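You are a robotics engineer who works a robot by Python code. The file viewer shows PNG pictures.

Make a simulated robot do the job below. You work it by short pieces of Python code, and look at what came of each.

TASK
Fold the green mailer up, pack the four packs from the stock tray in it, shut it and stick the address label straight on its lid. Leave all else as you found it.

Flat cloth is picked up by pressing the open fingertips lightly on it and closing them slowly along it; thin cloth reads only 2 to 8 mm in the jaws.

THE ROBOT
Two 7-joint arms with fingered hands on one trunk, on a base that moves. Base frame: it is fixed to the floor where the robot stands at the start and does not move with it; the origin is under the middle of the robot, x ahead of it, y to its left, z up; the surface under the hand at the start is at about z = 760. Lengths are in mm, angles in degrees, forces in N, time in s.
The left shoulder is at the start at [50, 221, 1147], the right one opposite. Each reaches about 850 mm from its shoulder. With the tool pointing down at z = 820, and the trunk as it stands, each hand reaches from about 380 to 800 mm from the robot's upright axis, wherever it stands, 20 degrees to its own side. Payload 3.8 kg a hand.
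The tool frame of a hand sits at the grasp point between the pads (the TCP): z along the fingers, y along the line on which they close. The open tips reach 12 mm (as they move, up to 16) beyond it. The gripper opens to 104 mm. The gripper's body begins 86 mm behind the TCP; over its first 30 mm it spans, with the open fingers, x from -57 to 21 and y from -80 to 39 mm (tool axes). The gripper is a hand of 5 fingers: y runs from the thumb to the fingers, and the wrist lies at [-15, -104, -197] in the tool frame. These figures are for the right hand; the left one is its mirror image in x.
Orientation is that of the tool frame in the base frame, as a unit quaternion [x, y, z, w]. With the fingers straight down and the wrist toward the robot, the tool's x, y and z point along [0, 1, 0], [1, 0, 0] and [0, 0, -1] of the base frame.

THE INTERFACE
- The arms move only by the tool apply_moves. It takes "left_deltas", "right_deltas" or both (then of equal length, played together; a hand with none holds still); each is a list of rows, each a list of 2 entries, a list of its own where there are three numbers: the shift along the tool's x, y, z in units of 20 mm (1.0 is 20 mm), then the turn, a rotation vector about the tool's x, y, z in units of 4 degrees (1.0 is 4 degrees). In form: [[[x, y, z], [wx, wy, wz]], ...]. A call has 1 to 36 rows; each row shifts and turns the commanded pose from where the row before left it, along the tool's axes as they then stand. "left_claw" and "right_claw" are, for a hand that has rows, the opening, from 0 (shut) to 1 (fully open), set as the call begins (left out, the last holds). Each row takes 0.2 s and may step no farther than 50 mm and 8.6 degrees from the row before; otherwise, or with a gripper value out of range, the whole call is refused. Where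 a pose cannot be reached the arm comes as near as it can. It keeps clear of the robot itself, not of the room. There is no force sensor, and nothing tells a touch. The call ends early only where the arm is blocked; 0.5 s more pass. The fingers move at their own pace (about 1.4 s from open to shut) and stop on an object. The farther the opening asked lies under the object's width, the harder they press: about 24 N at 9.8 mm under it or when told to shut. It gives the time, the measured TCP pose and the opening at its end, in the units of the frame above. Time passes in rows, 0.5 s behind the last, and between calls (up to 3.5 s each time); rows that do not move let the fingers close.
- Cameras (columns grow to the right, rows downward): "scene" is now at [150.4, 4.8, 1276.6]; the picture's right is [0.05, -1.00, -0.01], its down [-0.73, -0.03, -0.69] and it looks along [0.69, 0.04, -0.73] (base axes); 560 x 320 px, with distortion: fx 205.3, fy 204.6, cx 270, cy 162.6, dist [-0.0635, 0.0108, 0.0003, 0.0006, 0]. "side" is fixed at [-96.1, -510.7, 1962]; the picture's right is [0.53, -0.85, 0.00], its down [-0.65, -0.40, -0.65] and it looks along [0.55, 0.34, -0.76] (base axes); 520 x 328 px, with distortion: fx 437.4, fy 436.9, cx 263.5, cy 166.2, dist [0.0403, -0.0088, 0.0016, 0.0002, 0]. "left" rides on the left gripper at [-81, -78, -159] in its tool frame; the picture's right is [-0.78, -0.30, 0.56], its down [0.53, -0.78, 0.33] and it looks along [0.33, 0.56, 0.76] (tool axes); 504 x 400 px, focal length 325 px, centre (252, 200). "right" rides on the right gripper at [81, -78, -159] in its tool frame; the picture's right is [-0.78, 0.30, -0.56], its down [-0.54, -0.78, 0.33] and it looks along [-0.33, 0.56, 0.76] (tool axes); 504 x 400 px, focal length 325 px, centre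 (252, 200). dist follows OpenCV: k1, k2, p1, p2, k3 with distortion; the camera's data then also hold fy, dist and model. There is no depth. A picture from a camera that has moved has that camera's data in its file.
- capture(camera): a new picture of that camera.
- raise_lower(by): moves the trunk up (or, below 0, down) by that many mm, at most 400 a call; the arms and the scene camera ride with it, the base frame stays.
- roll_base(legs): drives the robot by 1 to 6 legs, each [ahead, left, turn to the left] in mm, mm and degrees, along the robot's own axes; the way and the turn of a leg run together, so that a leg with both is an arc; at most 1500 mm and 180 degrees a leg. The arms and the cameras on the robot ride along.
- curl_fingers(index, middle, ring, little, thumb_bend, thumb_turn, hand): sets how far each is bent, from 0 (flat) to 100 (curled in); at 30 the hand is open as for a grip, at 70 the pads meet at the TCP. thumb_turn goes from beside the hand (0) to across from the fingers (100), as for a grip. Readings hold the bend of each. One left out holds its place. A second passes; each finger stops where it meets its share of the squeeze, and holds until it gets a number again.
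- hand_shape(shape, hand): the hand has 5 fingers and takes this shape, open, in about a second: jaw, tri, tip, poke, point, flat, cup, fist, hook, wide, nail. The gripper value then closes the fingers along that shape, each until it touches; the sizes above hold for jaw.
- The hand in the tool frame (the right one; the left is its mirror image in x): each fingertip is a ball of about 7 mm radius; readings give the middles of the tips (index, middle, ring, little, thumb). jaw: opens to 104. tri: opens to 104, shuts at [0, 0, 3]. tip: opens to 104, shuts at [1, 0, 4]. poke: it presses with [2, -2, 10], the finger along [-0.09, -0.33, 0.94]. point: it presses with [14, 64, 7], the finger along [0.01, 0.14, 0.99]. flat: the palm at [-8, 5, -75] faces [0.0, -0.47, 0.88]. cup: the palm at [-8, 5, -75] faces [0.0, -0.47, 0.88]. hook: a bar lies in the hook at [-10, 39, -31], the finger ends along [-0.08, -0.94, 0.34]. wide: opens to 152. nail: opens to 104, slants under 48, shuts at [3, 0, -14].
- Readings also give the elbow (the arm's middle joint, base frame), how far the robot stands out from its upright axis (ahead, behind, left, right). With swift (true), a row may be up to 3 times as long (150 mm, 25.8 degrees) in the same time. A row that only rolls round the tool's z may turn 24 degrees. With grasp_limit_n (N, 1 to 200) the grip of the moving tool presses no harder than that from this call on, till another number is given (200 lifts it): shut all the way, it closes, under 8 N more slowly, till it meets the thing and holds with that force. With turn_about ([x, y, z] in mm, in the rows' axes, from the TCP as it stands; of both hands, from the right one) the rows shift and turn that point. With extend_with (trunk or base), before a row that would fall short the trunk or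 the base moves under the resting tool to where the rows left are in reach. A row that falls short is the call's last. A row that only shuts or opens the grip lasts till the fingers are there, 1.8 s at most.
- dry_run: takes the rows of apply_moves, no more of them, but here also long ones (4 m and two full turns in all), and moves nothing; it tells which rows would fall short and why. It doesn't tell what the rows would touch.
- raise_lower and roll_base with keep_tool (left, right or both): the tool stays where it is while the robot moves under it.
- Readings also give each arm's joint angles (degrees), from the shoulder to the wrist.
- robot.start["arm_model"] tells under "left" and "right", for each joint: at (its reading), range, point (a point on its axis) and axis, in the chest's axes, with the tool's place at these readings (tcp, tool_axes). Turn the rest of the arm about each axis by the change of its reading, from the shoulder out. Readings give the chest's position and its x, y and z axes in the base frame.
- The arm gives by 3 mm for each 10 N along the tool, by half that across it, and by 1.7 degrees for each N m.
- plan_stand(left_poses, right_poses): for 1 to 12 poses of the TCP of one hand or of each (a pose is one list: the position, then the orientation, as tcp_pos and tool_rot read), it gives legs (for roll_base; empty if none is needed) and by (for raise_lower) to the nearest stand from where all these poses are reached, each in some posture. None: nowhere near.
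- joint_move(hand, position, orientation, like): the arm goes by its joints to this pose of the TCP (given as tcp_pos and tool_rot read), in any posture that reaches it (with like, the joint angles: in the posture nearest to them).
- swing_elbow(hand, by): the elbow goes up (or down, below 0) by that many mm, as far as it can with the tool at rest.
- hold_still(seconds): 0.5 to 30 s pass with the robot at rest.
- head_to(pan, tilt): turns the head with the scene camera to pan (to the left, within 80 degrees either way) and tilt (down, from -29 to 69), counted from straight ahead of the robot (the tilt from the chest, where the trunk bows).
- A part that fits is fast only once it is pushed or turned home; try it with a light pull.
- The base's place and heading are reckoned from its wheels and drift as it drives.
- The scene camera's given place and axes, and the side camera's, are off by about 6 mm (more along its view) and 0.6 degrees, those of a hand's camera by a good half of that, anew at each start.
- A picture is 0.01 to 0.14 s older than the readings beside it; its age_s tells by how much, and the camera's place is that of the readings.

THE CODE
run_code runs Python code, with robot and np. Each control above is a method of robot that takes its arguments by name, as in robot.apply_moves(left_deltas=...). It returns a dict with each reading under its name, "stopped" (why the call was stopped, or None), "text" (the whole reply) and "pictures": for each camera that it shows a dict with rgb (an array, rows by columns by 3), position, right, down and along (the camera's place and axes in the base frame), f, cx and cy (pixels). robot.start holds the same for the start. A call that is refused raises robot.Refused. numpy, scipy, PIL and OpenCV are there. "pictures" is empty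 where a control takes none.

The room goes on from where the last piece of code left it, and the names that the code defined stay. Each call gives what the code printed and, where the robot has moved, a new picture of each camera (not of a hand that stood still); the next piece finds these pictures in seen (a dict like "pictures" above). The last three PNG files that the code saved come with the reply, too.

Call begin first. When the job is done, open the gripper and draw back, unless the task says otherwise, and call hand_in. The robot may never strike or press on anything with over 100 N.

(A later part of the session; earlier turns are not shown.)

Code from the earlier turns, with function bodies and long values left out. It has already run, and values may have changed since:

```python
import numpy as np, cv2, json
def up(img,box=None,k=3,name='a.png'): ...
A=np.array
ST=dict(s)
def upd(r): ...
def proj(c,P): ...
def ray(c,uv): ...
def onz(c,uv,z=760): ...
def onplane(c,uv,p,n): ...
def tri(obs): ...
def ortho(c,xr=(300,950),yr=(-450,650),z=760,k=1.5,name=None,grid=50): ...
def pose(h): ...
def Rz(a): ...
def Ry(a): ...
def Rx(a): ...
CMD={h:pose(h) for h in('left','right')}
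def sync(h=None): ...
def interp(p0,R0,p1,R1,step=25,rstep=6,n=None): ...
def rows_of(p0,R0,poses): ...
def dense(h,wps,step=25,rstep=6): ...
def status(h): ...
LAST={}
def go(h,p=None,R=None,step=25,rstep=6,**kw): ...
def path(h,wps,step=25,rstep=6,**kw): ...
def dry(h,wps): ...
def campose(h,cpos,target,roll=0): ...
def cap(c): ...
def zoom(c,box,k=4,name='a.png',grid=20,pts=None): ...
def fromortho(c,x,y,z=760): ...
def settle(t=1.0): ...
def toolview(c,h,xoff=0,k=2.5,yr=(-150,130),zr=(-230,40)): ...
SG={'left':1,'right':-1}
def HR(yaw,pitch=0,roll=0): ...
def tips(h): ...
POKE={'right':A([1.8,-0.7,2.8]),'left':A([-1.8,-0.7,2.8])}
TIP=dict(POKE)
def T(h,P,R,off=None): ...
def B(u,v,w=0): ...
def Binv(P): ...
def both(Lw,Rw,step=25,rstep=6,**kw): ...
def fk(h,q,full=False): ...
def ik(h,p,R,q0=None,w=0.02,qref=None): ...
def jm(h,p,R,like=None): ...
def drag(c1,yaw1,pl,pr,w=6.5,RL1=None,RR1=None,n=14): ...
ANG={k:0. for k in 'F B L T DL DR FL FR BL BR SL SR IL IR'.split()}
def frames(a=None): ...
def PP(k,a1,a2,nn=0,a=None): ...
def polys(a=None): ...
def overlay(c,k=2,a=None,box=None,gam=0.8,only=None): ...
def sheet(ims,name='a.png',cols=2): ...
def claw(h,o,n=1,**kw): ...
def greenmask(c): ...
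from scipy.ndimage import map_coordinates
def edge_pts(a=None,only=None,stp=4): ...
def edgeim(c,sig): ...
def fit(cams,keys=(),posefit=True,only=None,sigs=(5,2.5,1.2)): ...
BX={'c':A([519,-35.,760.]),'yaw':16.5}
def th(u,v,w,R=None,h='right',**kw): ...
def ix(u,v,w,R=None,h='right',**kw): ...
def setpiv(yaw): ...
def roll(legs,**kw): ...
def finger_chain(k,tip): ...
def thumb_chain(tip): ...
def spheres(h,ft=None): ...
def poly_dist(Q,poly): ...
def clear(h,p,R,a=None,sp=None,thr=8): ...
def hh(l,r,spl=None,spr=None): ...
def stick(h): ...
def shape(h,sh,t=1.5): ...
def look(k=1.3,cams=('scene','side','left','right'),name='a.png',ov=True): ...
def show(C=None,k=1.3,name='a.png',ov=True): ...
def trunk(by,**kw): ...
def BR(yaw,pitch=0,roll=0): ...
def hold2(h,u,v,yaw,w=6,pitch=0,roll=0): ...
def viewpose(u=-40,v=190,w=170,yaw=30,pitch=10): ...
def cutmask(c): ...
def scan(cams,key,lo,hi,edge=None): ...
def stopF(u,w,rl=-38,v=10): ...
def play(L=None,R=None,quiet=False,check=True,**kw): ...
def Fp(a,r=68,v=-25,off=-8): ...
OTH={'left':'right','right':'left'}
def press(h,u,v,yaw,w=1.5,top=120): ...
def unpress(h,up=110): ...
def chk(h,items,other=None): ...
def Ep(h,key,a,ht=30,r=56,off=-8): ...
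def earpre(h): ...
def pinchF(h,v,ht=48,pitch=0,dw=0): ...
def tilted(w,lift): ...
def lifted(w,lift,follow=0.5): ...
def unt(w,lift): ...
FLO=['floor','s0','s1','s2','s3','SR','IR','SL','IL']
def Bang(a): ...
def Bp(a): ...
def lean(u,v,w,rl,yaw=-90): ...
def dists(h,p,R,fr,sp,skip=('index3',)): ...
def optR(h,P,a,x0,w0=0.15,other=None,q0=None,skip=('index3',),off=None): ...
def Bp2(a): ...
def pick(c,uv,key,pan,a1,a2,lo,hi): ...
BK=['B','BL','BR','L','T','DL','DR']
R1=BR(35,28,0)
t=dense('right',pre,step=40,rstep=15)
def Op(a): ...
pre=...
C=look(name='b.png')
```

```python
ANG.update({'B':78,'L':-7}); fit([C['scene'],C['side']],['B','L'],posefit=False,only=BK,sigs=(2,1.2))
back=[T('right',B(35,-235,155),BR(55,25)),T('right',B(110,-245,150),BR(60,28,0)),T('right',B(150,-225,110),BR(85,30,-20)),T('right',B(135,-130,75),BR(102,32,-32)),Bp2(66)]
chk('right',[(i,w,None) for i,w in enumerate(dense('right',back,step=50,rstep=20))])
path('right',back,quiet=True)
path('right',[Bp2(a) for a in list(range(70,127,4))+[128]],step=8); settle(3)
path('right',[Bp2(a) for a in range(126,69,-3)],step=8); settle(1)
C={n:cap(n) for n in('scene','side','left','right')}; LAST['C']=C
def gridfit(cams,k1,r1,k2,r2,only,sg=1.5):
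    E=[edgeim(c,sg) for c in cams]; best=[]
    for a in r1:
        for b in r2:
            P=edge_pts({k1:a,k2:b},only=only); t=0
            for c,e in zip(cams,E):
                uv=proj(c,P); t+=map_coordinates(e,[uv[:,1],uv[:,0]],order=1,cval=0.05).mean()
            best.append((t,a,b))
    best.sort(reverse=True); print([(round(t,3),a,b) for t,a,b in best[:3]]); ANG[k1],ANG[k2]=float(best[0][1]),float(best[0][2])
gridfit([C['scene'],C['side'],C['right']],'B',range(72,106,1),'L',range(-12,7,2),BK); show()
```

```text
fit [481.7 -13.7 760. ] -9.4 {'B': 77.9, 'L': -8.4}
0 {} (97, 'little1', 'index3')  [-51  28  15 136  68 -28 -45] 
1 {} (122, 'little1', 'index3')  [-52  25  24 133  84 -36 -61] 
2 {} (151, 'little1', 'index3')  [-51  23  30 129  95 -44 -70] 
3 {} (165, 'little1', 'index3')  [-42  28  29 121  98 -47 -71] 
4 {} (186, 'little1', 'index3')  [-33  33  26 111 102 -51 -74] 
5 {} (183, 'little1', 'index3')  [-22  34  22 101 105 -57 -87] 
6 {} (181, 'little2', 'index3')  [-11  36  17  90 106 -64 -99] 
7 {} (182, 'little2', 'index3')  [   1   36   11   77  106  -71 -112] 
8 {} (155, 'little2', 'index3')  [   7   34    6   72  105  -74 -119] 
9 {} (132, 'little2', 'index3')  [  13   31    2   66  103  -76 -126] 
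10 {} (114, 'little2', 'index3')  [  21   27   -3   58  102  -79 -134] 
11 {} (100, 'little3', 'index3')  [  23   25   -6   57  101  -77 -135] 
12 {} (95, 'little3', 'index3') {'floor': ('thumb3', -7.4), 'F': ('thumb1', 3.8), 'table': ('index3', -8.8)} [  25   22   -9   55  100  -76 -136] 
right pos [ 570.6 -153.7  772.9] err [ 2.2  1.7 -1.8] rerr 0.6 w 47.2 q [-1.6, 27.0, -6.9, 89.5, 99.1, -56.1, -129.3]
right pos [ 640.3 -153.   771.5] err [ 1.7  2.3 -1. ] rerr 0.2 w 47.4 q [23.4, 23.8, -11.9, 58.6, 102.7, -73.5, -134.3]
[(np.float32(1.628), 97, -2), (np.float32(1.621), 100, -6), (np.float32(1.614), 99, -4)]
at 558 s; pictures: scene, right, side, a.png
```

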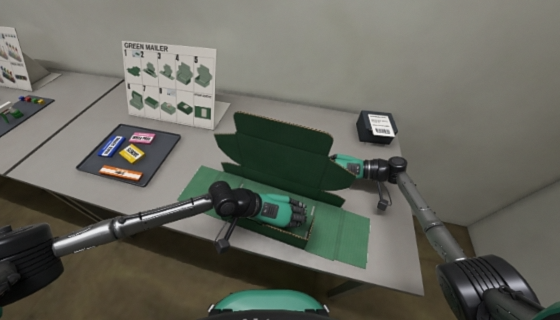

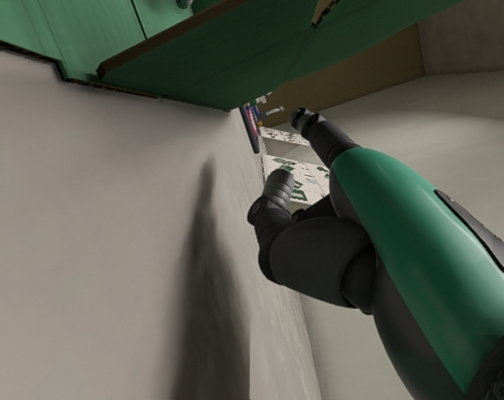

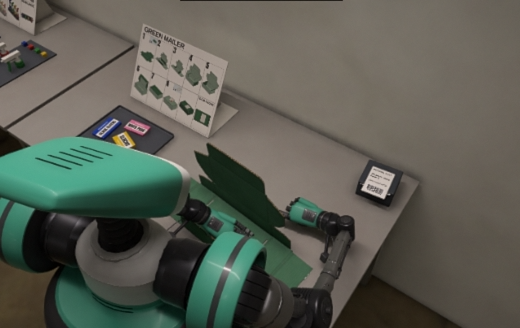

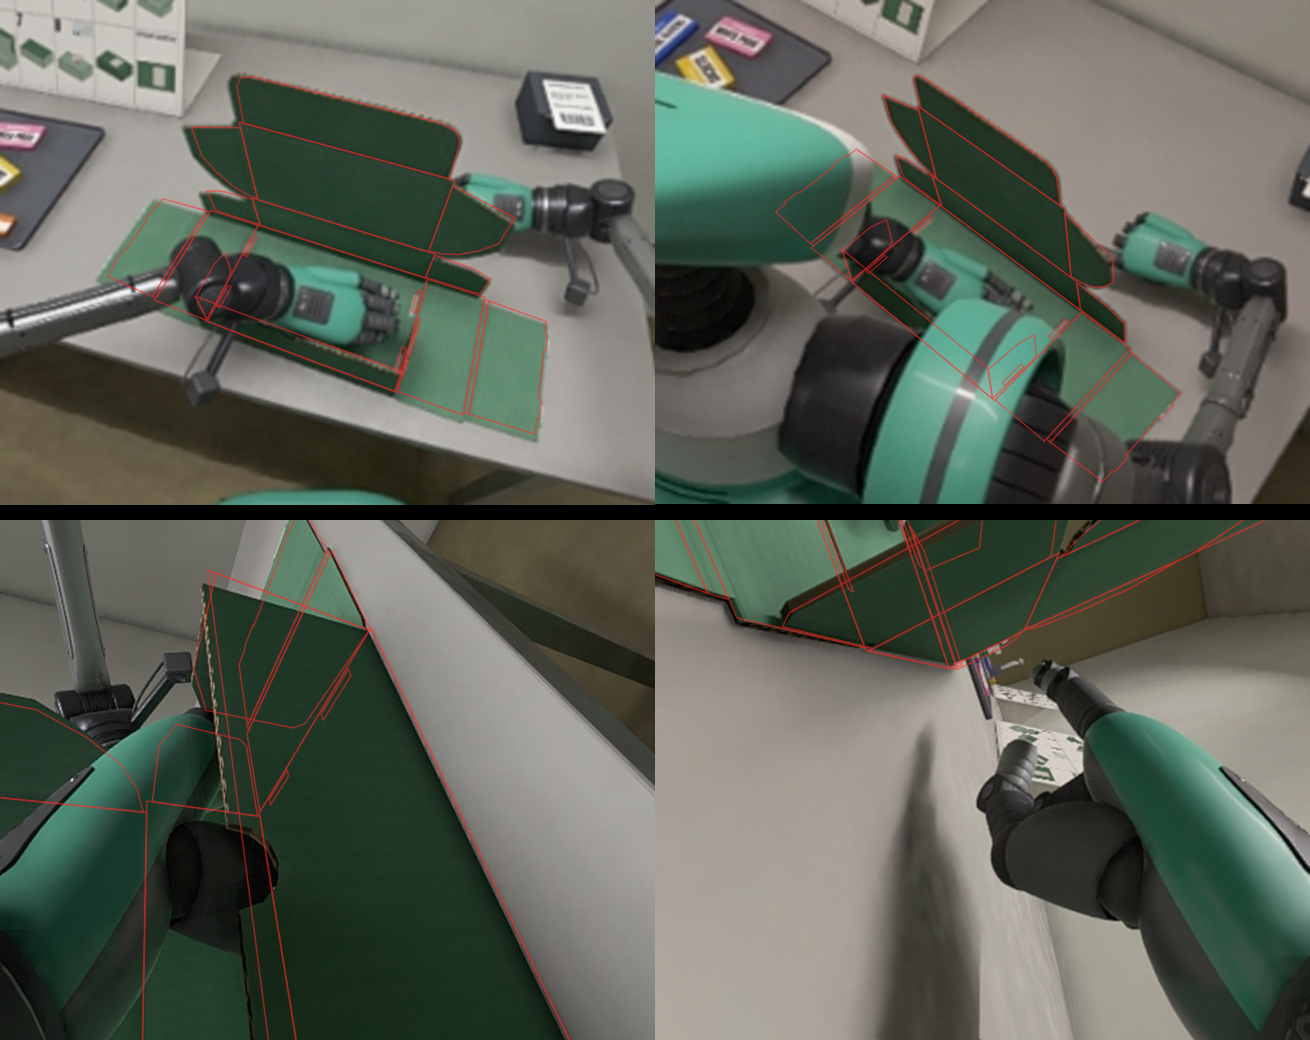

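```python
ANG.update({'B':98,'L':-3})
def Op(a):
    an={'B':a,'L':np.interp(a,[86,98],[-6,-3]),'DR':0}; return T('right',PP('L',-108,50,9,an),BR(45,25,0)),an
pre=[T('right',B(125,-215,110),BR(85,30,-20)),T('right',B(110,-245,150),BR(60,28,0)),T('right',B(35,-235,155),BR(55,25)),T('right',B(38,-130,140),BR(48,25))]
chk('right',[(a,)+Op(a) for a in (98,87)])
path('right',pre,quiet=True)
path('right',[Op(a)[0] for a in range(98,85,-1)],step=8); settle(0.5)
path('right',[T('right',B(50,-125,135),BR(48,25)),T('right',B(35,-235,155),BR(55,25))],step=12,quiet=True)
p,R=CMD['left']; path('left',[(p+A([0,0,24]),R)],step=5,quiet=True)
def lean(u,v,w,rl,yaw=-90,h='left'):
    ft=A(ST[h+'_fingertips']); return T(h,B(u,v,w),BR(yaw,0.5,rl)*Rz(-3*SG[h]),(ft[0]+ft[4])/2*A([1,0,1]))
chk('left',[(0,lean(-15,28,9.5,8),{'B':90,'BR':125})])
path('left',[lean(-15,28,22,8)],quiet=True); go('left',*lean(-15,28,1.5,8),step=3); print(Binv(tips('left')).round(1)[[0,1,4]].tolist())
C=look(); fit([C['left'],C['right'],C['scene']],[],only=FLO,sigs=(2.5,1.2)); gridfit([C['scene'],C['side'],C['right']],'B',range(78,100,1),'L',range(-12,7,2),BK); show()
```

```text
98 {'L': ('index3', 2.5), 'DR': ('index3', 5.1)} (49, 'little1', 'thumb3')  [-36 -10  11 132  48 -47 -59] 
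87 {'L': ('index3', 2.8), 'DR': ('index3', 5.3)} (59, 'little1', 'thumb2') {'floor': ('thumb3', -7.9), 'F': ('thumb1', 3.8), 'table': ('index3', -8.8)} [-30  -8  12 129  46 -49 -55] 
right pos [ 493.8 -187.2  823.7] err [ 1.2  1.4 -1.8] rerr 0.3 w 47.7 q [-32.0, 15.8, 2.7, 128.2, 41.9, -33.6, -31.6]
0 {'floor': ('thumb3', -0.8), 'table': ('thumb3', 1.2)} (203, 'little1', 'index3') {} [ 44  37 -69  94  82 -56 -69] 
left pos [475.7  12.8 770.7] err [ 1.3 -3.3  6.3] rerr 0.6 w 94.7 q [46.0, 36.9, -71.5, 93.5, 84.5, -54.1, -70.1]
[[-12.8, -33.4, 8.4], [3.9, -32.7, 11.1], [-13.0, 86.1, 7.7]]
fit [476.8 -13.8 760. ] -8.91 {}
[(np.float32(1.562), 85, -4), (np.float32(1.56), 86, -6), (np.float32(1.553), 83, -2)]
at 576 s; pictures: scene, right, left, side, a.png
```

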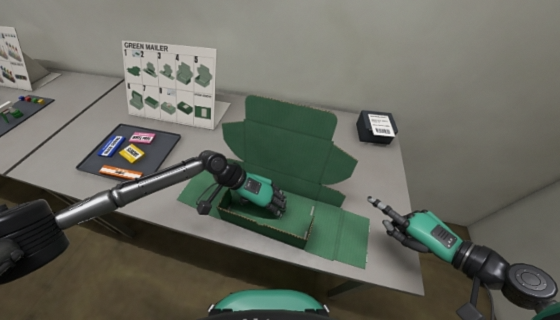

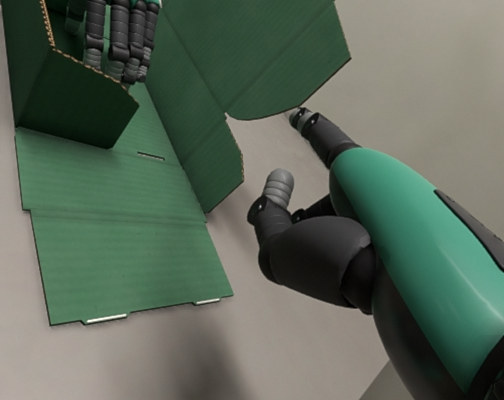

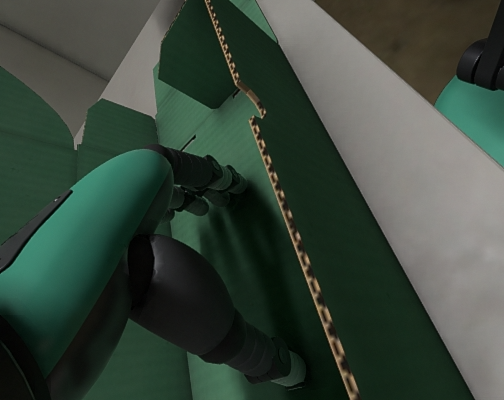

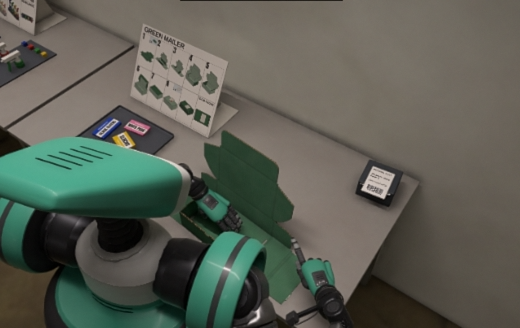

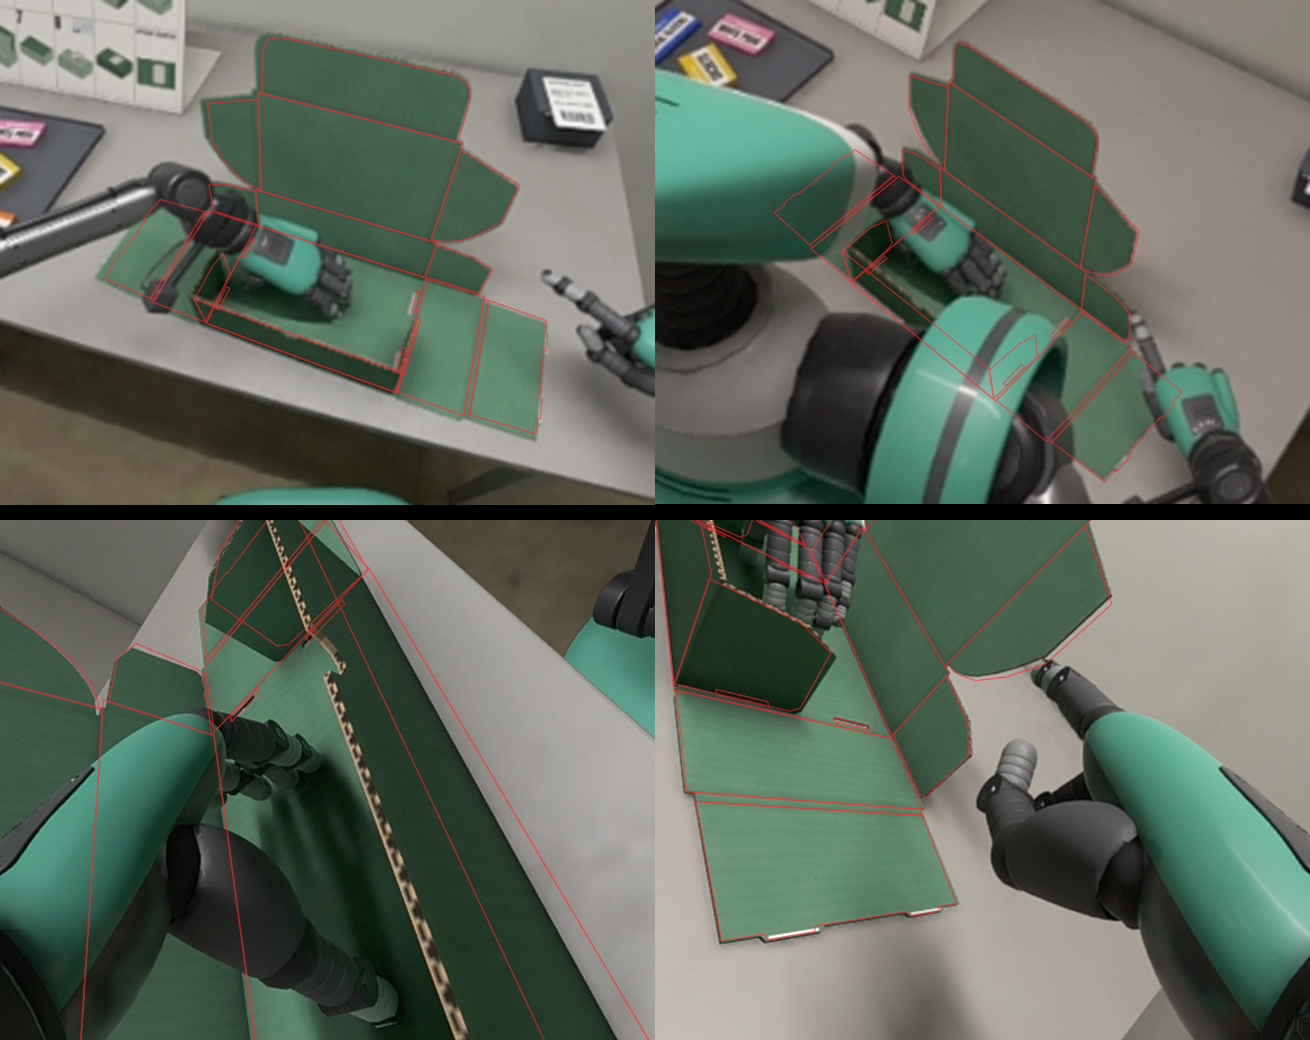

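```python
BX['c']=A([478.5,-13.8,760.]); BX['yaw']=-9.1; ANG.update({'B':86,'L':-5,'DR':6})
def Ebp(h,key,a,ht=28,r=56,off=-8):
    sd=SG[h]; return T(h,PP(key,ht,r,off,{key:a}),BR(-sd*np.interp(a,[0,60,120],[100,95,72]),np.interp(a,[0,120],[-8,-8]),sd*np.interp(a,[0,60],[5,0])))
pre=[T('right',B(110,-250,130),BR(75,15)),T('right',B(112,-235,50),BR(95,-5)),T('right',B(102,-182,32),BR(100,-8,-5))]
chk('right',[('p',w,None) for w in pre]+[(a,Ebp('right','BR',a),{'BR':a}) for a in (0,20,40,60,80,100,122)])
```

```text
p {} (226, 'little1', 'index3')  [-29  56  19 103 108 -55 -74] 
p {} (201, 'little2', 'index3')  [  6  54  -9  90  85 -74 -75] 
p {} (148, 'little2', 'index3')  [ 10  50 -16  94  76 -71 -73] 
0 {'BR': ('index2', -2.4)} (142, 'little2', 'index3')  [  8  51 -16  96  75 -70 -71] 
20 {'BR': ('index3', -1.8)} (135, 'little2', 'index3')  [  3  52 -14 101  75 -69 -67] 
40 {'BR': ('index3', -1.5)} (124, 'little2', 'index3')  [  1  54 -14 105  75 -68 -62] 
60 {'BR': ('index3', -1.1)} (110, 'little2', 'index3')  [ -1  54 -15 108  73 -68 -57] 
80 {'BR': ('index3', -0.7)} (92, 'little2', 'index3')  [ -6  53 -13 114  67 -64 -45] 
100 {'BR': ('index3', -0.3)} (73, 'little2', 'index3')  [ -9  50 -13 119  58 -63 -33] 
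122 {'BR': ('index3', 0.2)} (51, 'little2', 'index3') {'floor': ('thumb3', -8.2), 'table': ('thumb3', -6.2)} [ -9  45 -15 122  48 -64 -22]
at 576 s; pictures: none, as the robot has not moved
```

```python
path('right',pre,quiet=True)
path('right',[Ebp('right','BR',a) for a in list(range(0,121,6))+[121]],step=8); settle(3)
ANG['BR']=120; C=look(name='a.png')
R=CMD['right'][1]
path('right',[Ebp('right','BR',a) for a in (112,104,96,88,80)]+[T('right',B(22,-170,34),R),T('right',B(20,-195,80),BR(60,0))],step=8)
ANG['BR']=88; C=look(name='b.png')
```

```text
right pos [ 458.2 -211.6  779. ] err [ 0.9  1.4 -1.6] rerr 0.2 w 47.1 q [-4.0, 54.6, -24.4, 121.3, 50.3, -56.6, -15.2]
right pos [ 415.9 -289.9  813.1] err [ 0.9  2.3 -1.2] rerr 0.1 w 47.7 q [-57.1, 63.6, 20.3, 133.9, 56.4, -34.0, -11.8]
at 596 s; pictures: scene, right, left, side, a.png, b.png
```

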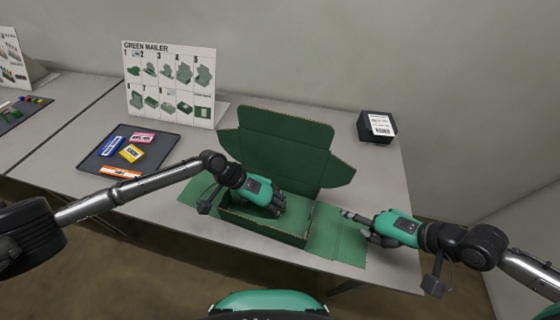

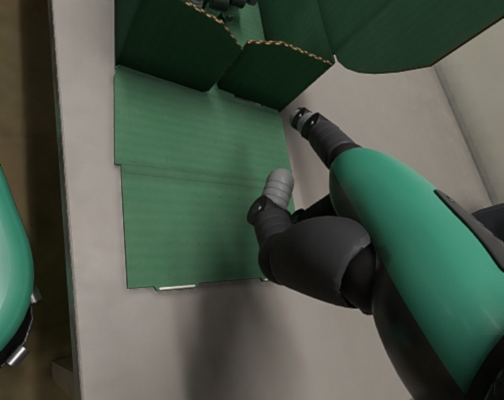

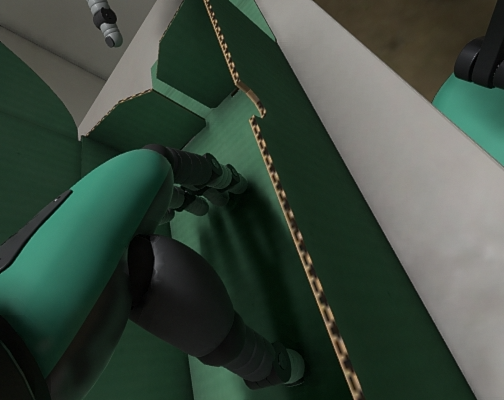

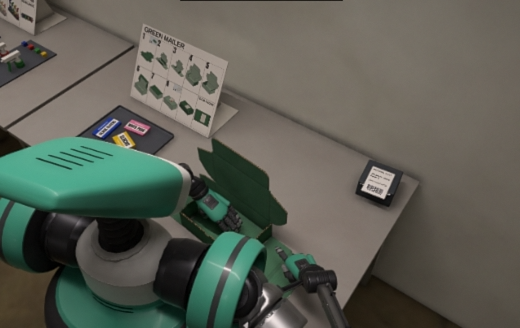

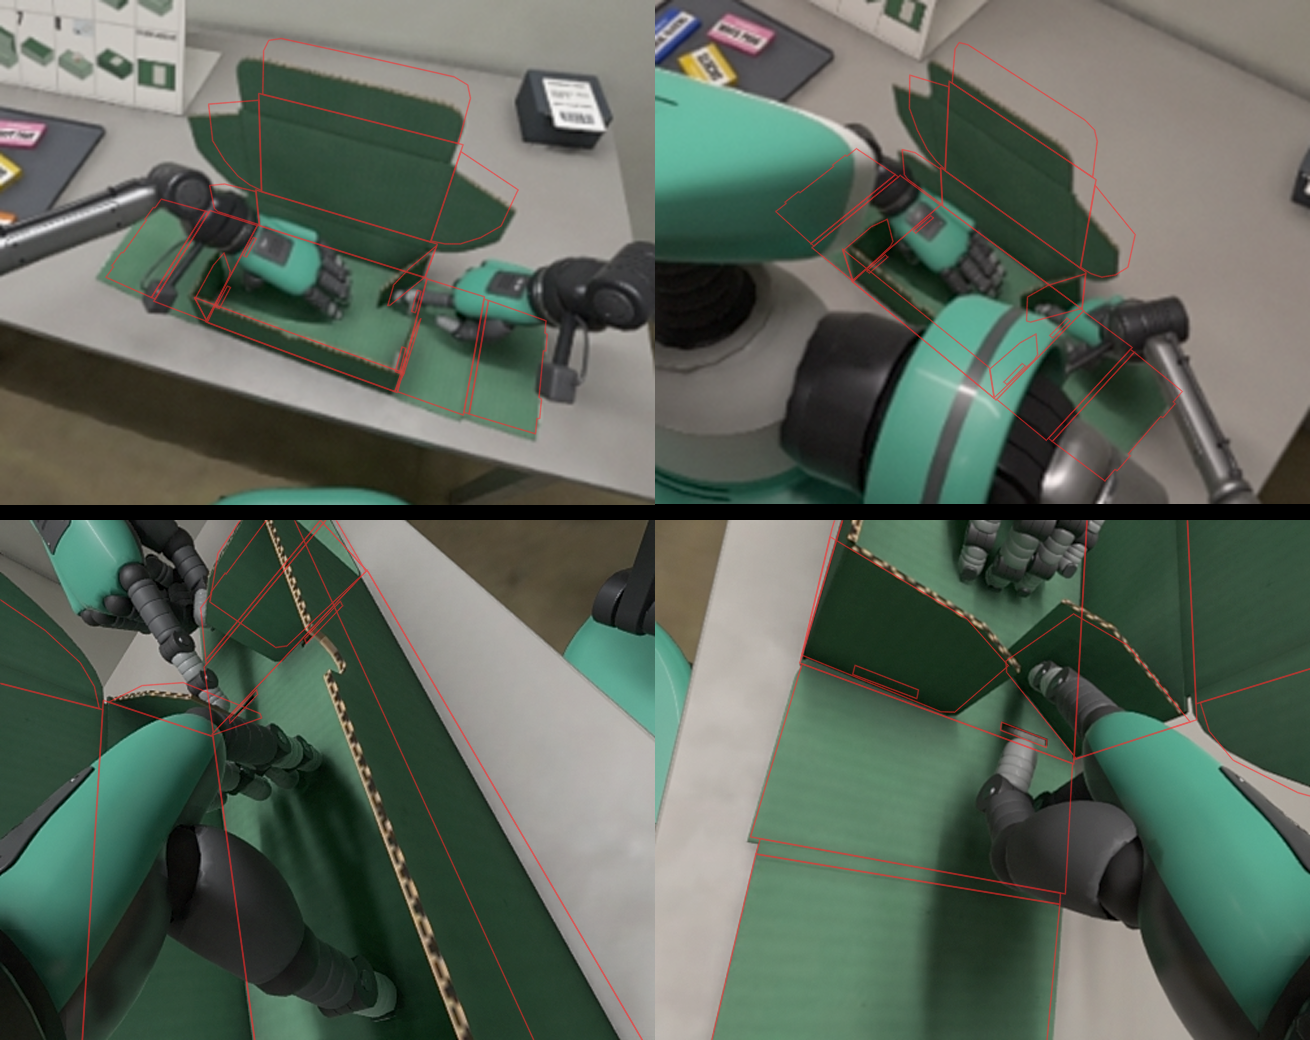

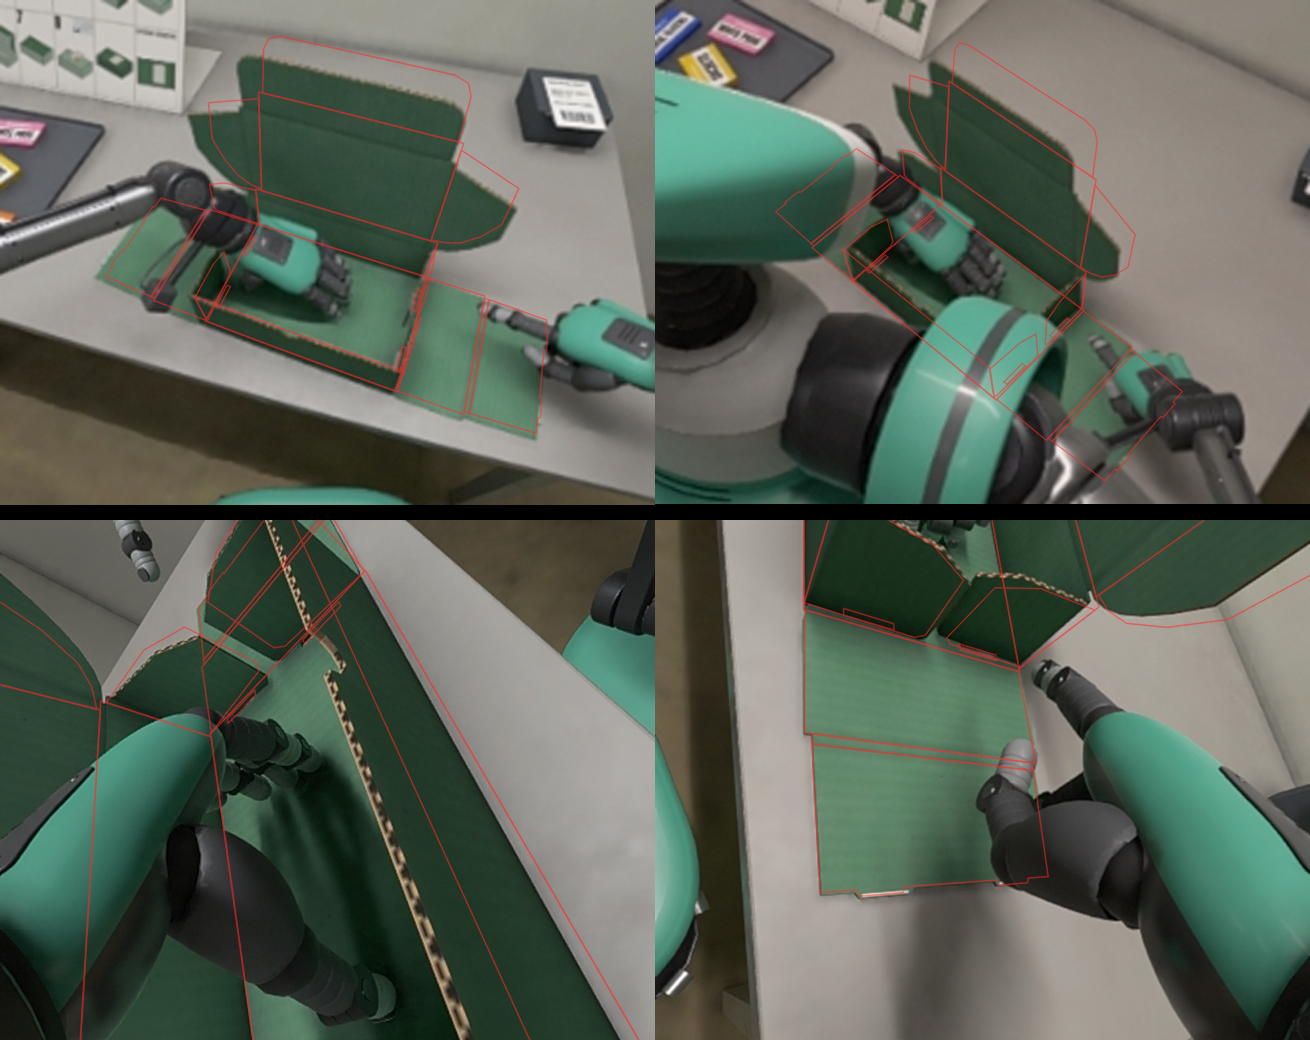

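```python
ANG.update({'B':91,'L':1,'BR':96})
go('right',*T('right',B(20,-230,170),BR(55,10)),quiet=True)
p,R=CMD['left']; path('left',[(p+A([0,0,20]),R)],step=5,quiet=True); path('left',[(p+Rz(BX['yaw']).apply([-10,0,110]),R),(A([400,190,900.]),HR(-45,10))],quiet=True)
roll([[-40,0,0],[-45,112,-15]])
for h in ('left','right'): upd(robot.hand_shape(shape='poke',hand=h)); TIP[h]=POKE[h]
settle(1.5)
viewpose(u=-70,v=200,w=160,yaw=40)
C=look(); fit([C['left'],C['right']],[],only=FLO); gridfit([C['scene'],C['side'],C['right'],C['left']],'B',range(84,98,1),'L',range(-8,9,2),['B','BL','L','T','DL','DR']); show(k=1.5)
```

```text
None [5.8, 14.4, -4.0] [428.0, 389.0, 582.0, 482.0]
left pos [442.1 192.9 924.4] err [-0.4 -2.9  1.5] rerr 0.1 w 0.1 q [39.4, 82.2, -55.7, 124.2, 77.8, -30.7, -6.2]
right pos [ 378.8 -201.9  923.1] err [-0.  -0.2  0.2] rerr 0.2 w 0.2 q [-11.9, 47.9, 1.1, 136.0, 50.3, -59.5, -2.2]
fit [477.7 -15.  760. ] -9.6 {}
[(np.float32(2.059), 93, -4), (np.float32(2.046), 92, -2), (np.float32(2.042), 94, -6)]
at 612 s; pictures: scene, right, left, side, a.png
```

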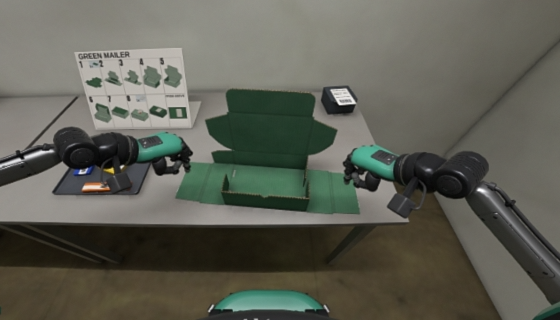

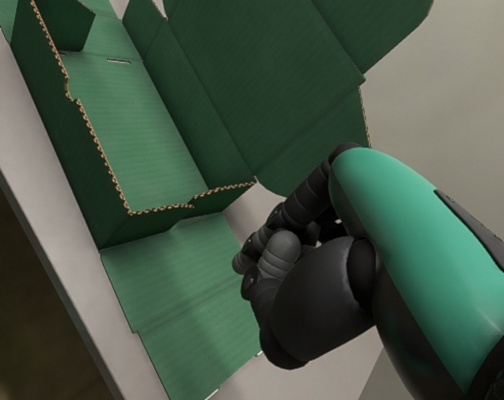

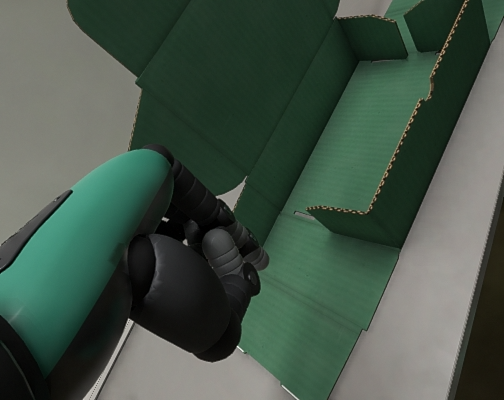

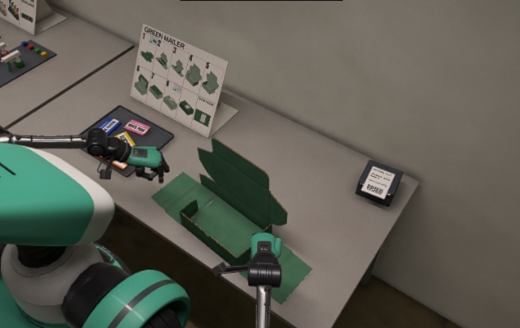

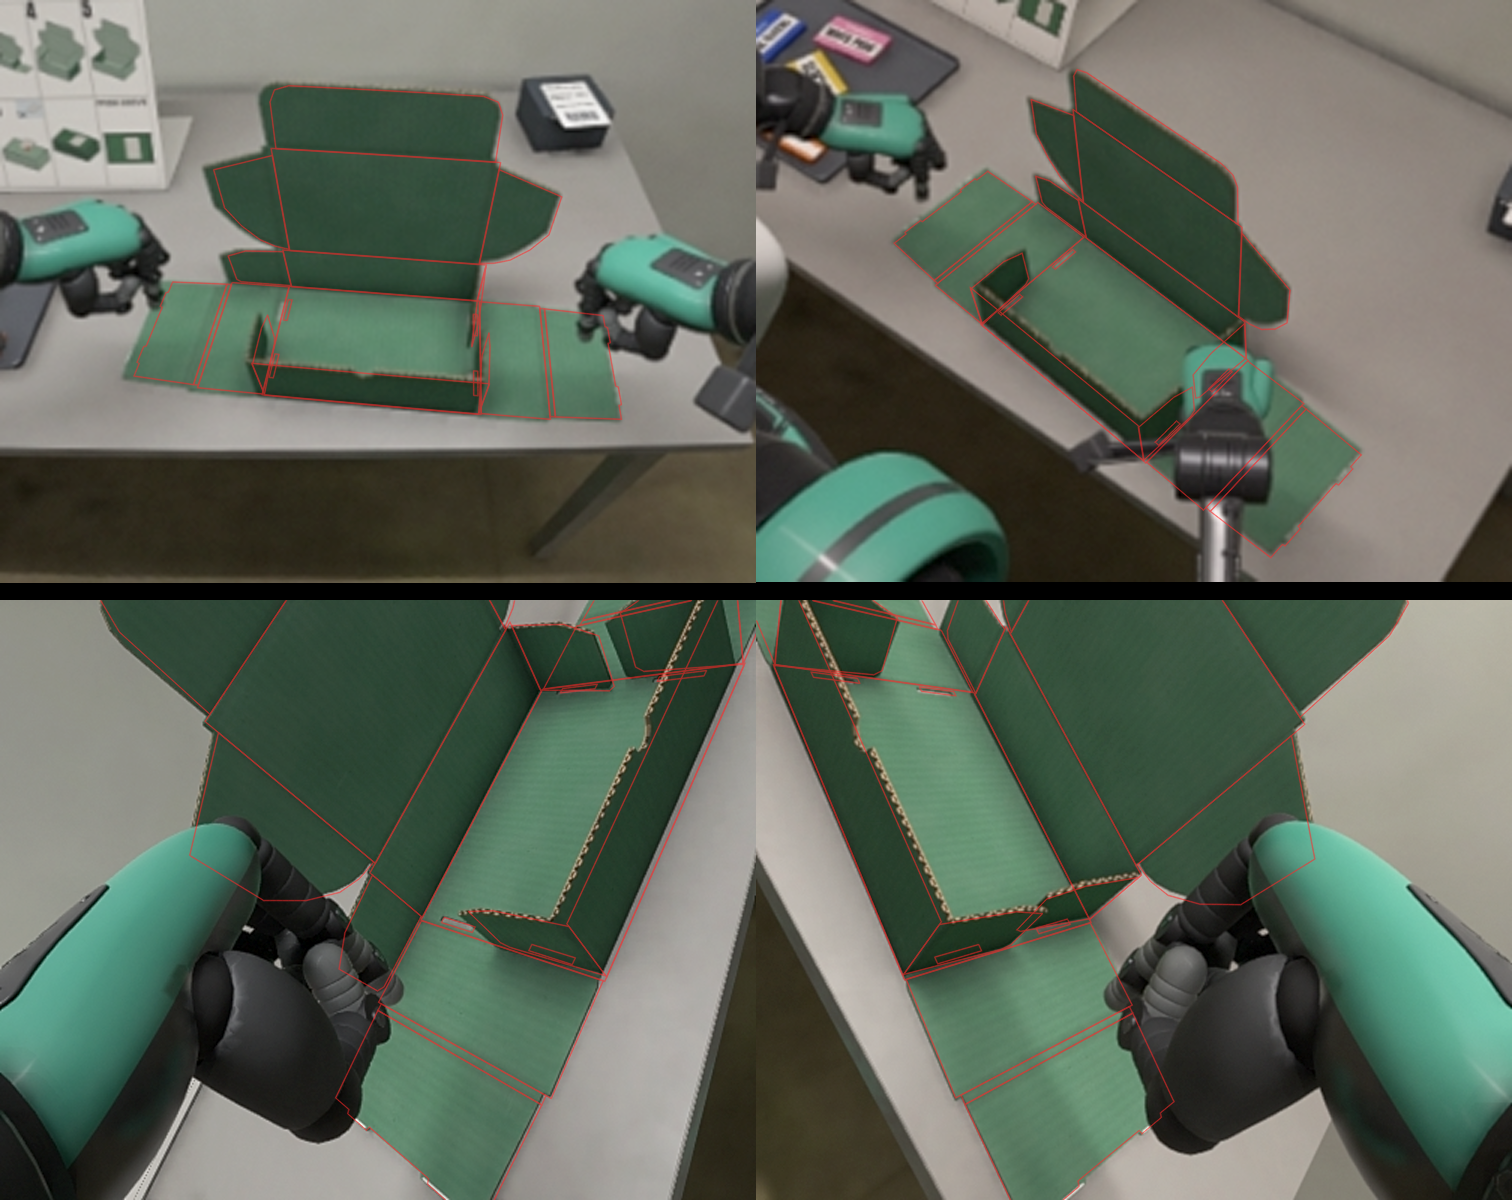

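```python
ANG.update({'F':93,'B':93,'L':-4})
def hk(h,gap,ht=64): return T(h,PP('F',SG[h]*85,ht,8+gap),BR(-SG[h]*40,0))
for h in('left','right'): chk(h,[(0,hk(h,10),None),(1,hk(h,0),None)],other=hk(OTH[h],0))
up_=lambda w,d:(w[0]+A([0,0,d]),w[1])
both([up_(hk('left',12),50),hk('left',12),hk('left',0)],[up_(hk('right',12),50),hk('right',12),hk('right',0)],step=15)
c0=BX['c'].copy(); y0=BX['yaw']; c1=A([398,-14,760.]); y1=-3.7; L=[];R=[]
for t in np.linspace(0,1,19)[1:]:
    BX['c']=c0+(c1-c0)*t; BX['yaw']=y0+(y1-y0)*t; L.append(hk('left',0)); R.append(hk('right',0))
play(L,R)
both([hk('left',10),up_(hk('left',10),50)],[hk('right',10),up_(hk('right',10),50)],step=15)
viewpose(u=-20,v=215,w=160,yaw=45)
C=look(); fit([C['left'],C['right']],[],only=FLO); show()
```

```text
0 {'F': ('thumb2', 3.2)} (103, 'cam', 'cam')  [ 40  52 -64 114  46 -49  13] 
1 {'F': ('index3', 1.8)} (103, 'cam', 'cam') {'F': ('index3', 0.4)} [ 39  53 -64 116  45 -49  15] 
0 {'F': ('thumb2', 4.0)} (103, 'cam', 'cam')  [  6  25 -28 119  23 -70   2] 
1 {'F': ('index3', 0.4)} (103, 'cam', 'cam') {'F': ('index3', 1.8)} [  5  26 -29 121  22 -70   4] 
left pos [426.3  78.9 827.7] err [ 0.7 -2.   0.4] rerr 0.3 w 0.1 q [38.3, 52.9, -62.7, 116.1, 44.7, -49.4, 14.7]
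right pos [395.9 -88.6 828. ] err [-1.  -0.1  0.7] rerr 0.2 w 0.2 q [8.1, 30.8, -32.4, 120.9, 24.0, -68.1, 8.7]
left pos [337.4  75.5 827.8] err [ 1.2 -0.6  0.5] rerr 0.2 w 0.1 q [27.7, 58.5, -64.0, 132.9, 24.2, -54.8, 35.3]
right pos [323.7 -94.1 828.2] err [-1.4  1.3  0.9] rerr 0.5 w 0.2 q [-3.2, 40.5, -30.5, 132.6, 25.9, -64.2, 7.5]
left pos [347.3  73.2 877.2] err [ 1.1 -2.3  0.4] rerr 0.2 w 0.1 q [32.6, 59.2, -60.4, 137.0, 32.3, -60.6, 34.1]
right pos [334.4 -97.  876.3] err [-0.7 -1.  -0.5] rerr 0.5 w 0.2 q [1.6, 39.8, -27.8, 137.0, 30.4, -72.8, 8.4]
left pos [393.5 202.  923.4] err [ 0.1 -0.9  0.5] rerr 0.2 w 0.1 q [31.8, 93.0, -53.8, 133.4, 73.5, -22.4, -0.2]
right pos [ 365.4 -229.3  923.7] err [-0.1 -0.8  0.8] rerr 0.4 w 0.2 q [-19.4, 58.3, 9.6, 132.1, 71.5, -52.2, -19.2]
fit [422.1 -15.2 760. ] -1.86 {}
at 623 s; pictures: scene, right, left, side, a.png
```

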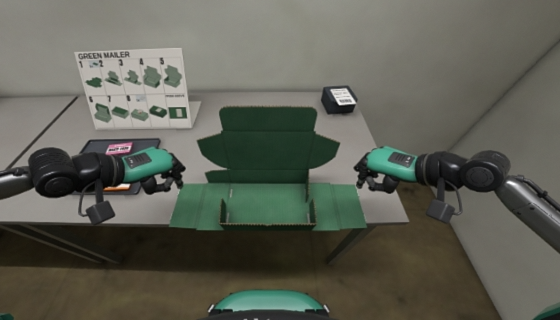

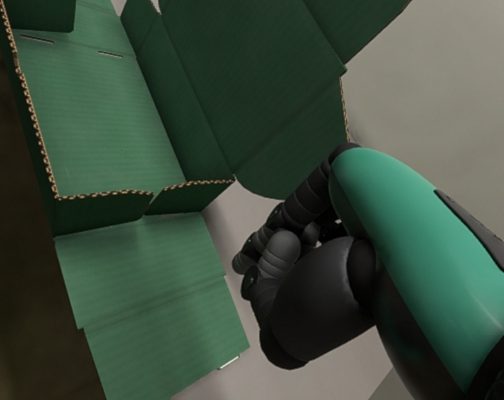

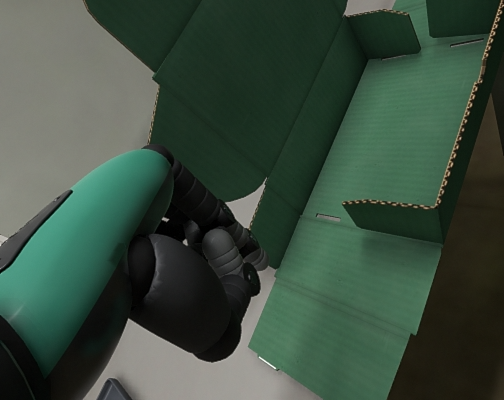

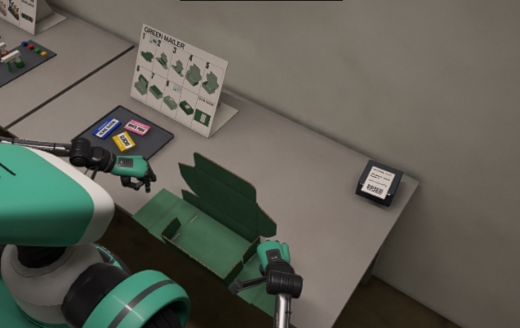

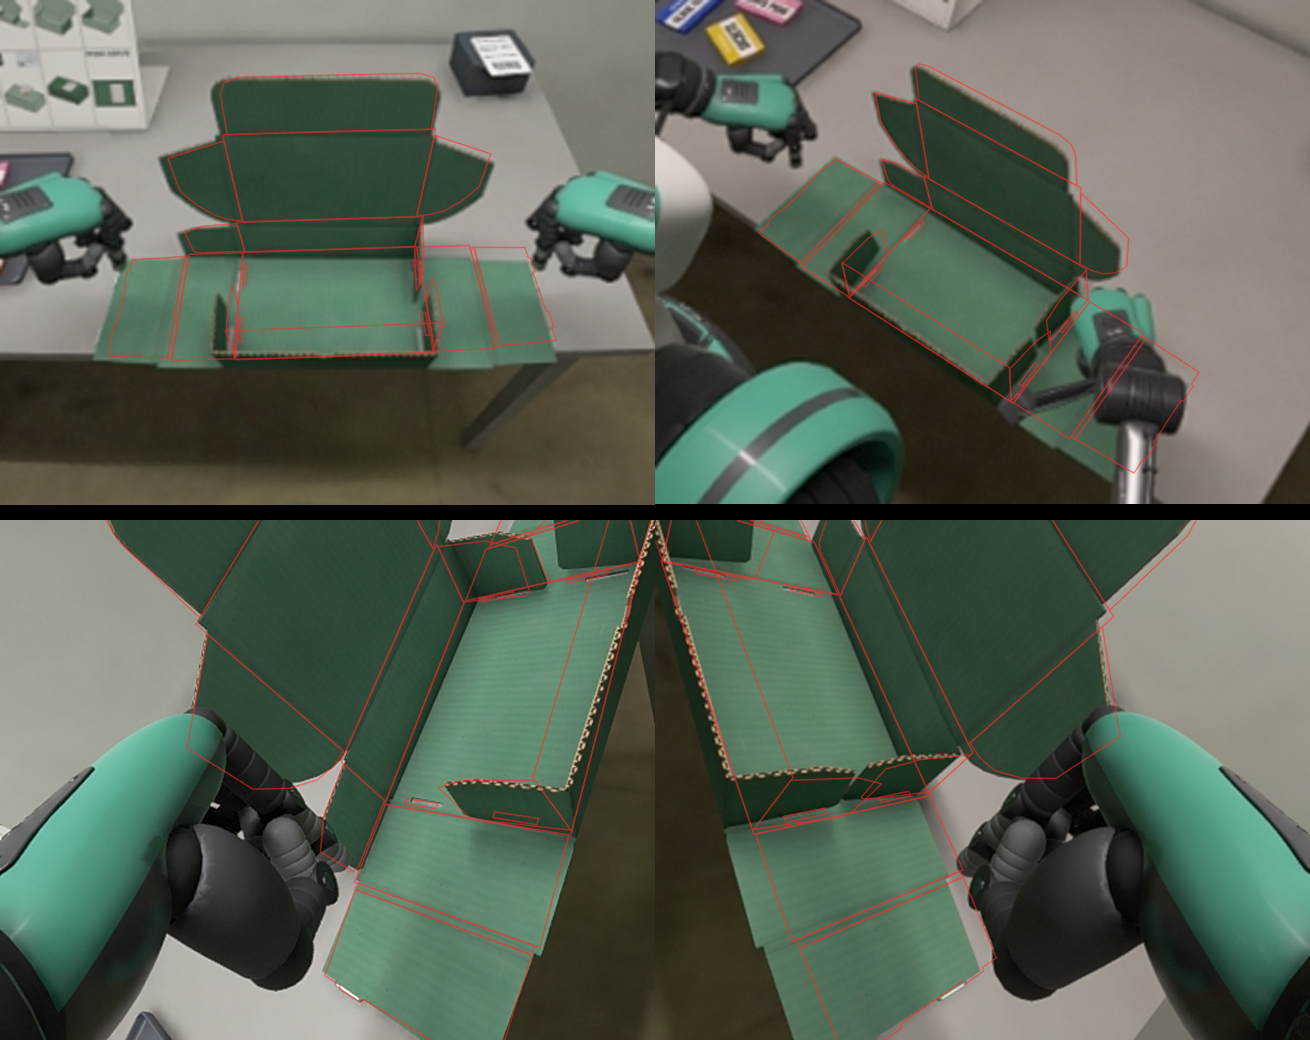

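```python
def posegrid(cams,only,dx=range(-12,13,3),dy=range(-9,10,3),da=(-3,-2,-1,0,1,2,3),sg=2.5):
    E=[edgeim(c,sg) for c in cams]; c0=BX['c'].copy(); y0=BX['yaw']; Q=Binv(edge_pts(only=only)); best=[]
    for a in da:
        W=Rz(y0+a).apply(Q)
        for x in dx:
            for y in dy:
                P=W+c0+A([x,y,0]); t=0
                for c,e in zip(cams,E):
                    uv=proj(c,P); t+=map_coordinates(e,[uv[:,1],uv[:,0]],order=1,cval=0.05).mean()
                best.append((t,x,y,a))
    t,x,y,a=max(best); BX['c']=c0+A([x,y,0]); BX['yaw']=y0+a
    fit(cams,[],only=only,sigs=(1.2,))
BX['c']=A([412,-15,760.]); BX['yaw']=-3.7
posegrid([C['left'],C['right']],FLO); r_=scan([C['left'],C['right']],'F',60,110); ANG['F']=np.mean([x[0] for x in r_]); show()
```

```text
fit [410.9 -14.3 760. ] -4.36 {}
F [(83.0, 5.5), (81.5, 6.9)]
at 623 s; pictures: a.png
```

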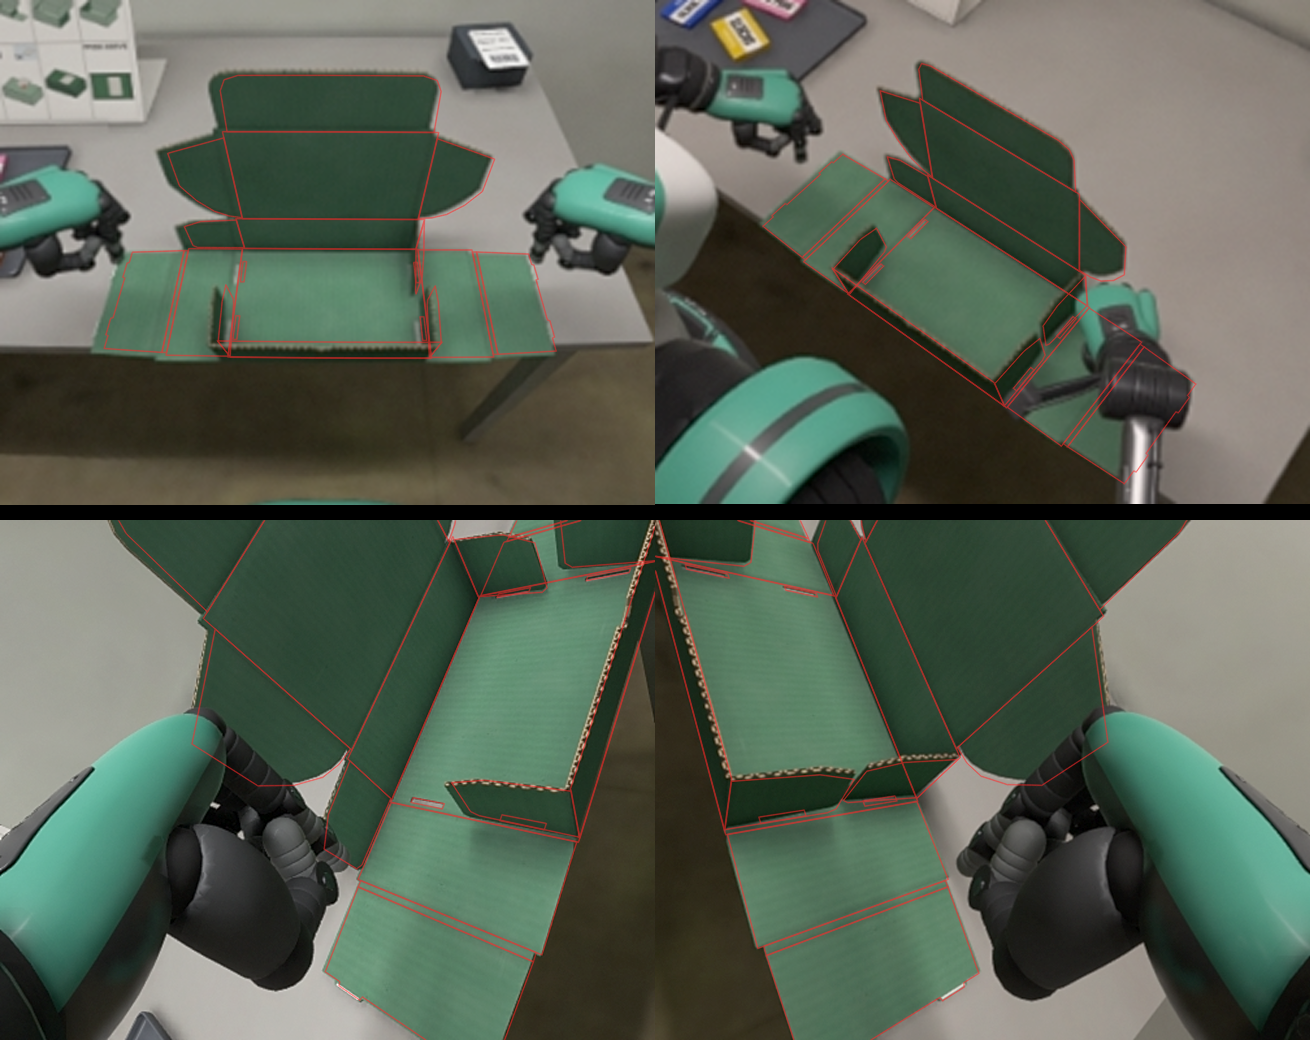

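```python
both([up_(hk('left',12),50),hk('left',12),hk('left',0)],[up_(hk('right',12),50),hk('right',12),hk('right',0)],step=15,quiet=True)
c0=BX['c'].copy(); L=[];R=[]
for t in np.linspace(0,1,6)[1:]:
    BX['c']=c0+A([-15,1,0])*t; L.append(hk('left',0)); R.append(hk('right',0))
play(L,R,quiet=True)
both([hk('left',12),up_(hk('left',12),50)],[hk('right',12),up_(hk('right',12),50)],step=15,quiet=True)
viewpose(u=-10,v=215,w=160,yaw=45)
upd(robot.hand_shape(shape='jaw',hand='right')); stick('left')
C=look(); posegrid([C['left'],C['right']],FLO); r_=scan([C['left'],C['right']],'F',60,110); ANG['F']=np.mean([x[0] for x in r_]); show()
ho=lean(-15,-28,1.5,-8,90,'right'); print(ik('right',*ho)[0].round())
pre=[T('left',B(60,260,130),BR(-70,10)),T('left',B(112,240,50),BR(-95,-5)),T('left',B(102,182,32),BR(-100,-8,5))]
chk('left',[('p',w,None) for w in pre]+[(a,Ebp('left','BL',a),{'BL':a}) for a in (0,40,80,120)],ho)
```

```text
left pos [403.5 201.9 923.1] err [-0.2 -1.   0.2] rerr 0.4 w 0.1 q [33.5, 91.0, -54.0, 131.6, 76.0, -24.3, -3.3]
right pos [ 370.7 -229.4  924. ] err [-0.2 -1.3  1.1] rerr 0.6 w 0.2 q [-18.9, 62.1, 8.0, 131.5, 72.0, -48.6, -16.8]
left [[-12.5, 95.2, -25.5], [10.2, -6.7, -58.0], [24.8, -10.0, -59.4], [37.2, -10.5, -64.7], [-18.3, 31.2, -27.2]]
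fit [396.6 -10.7 760. ] -5.28 {}
F [(84.0, 2.1), (82.0, 2.6)]
[ 15.  27. -39. 104.  51. -63. -53.]
p {} (224, 'index3', 'little1')  [ 25  70 -37  84 121 -61 -84] 
p {} (207, 'index3', 'little2')  [  59   37  -57   39   97  -82 -105] 
p {} (150, 'index3', 'little2')  [ 54  39 -58  56  93 -74 -99] 
0 {'BL': ('index3', 0.0)} (142, 'index3', 'little2')  [ 52  42 -58  62  93 -73 -96] 
40 {'BL': ('index3', 0.0)} (125, 'index3', 'little2')  [ 47  49 -59  74  93 -70 -87] 
80 {'BL': ('index3', 0.0)} (94, 'index3', 'little2')  [ 41  55 -59  88  90 -62 -70] 
120 {'BL': ('index3', 0.0)} (55, 'index3', 'little2') {'floor': ('thumb3', -8.5), 'table': ('thumb3', -6.5)} [ 36  58 -59 101  79 -53 -43]
at 637 s; pictures: scene, right, left, side, a.png
```

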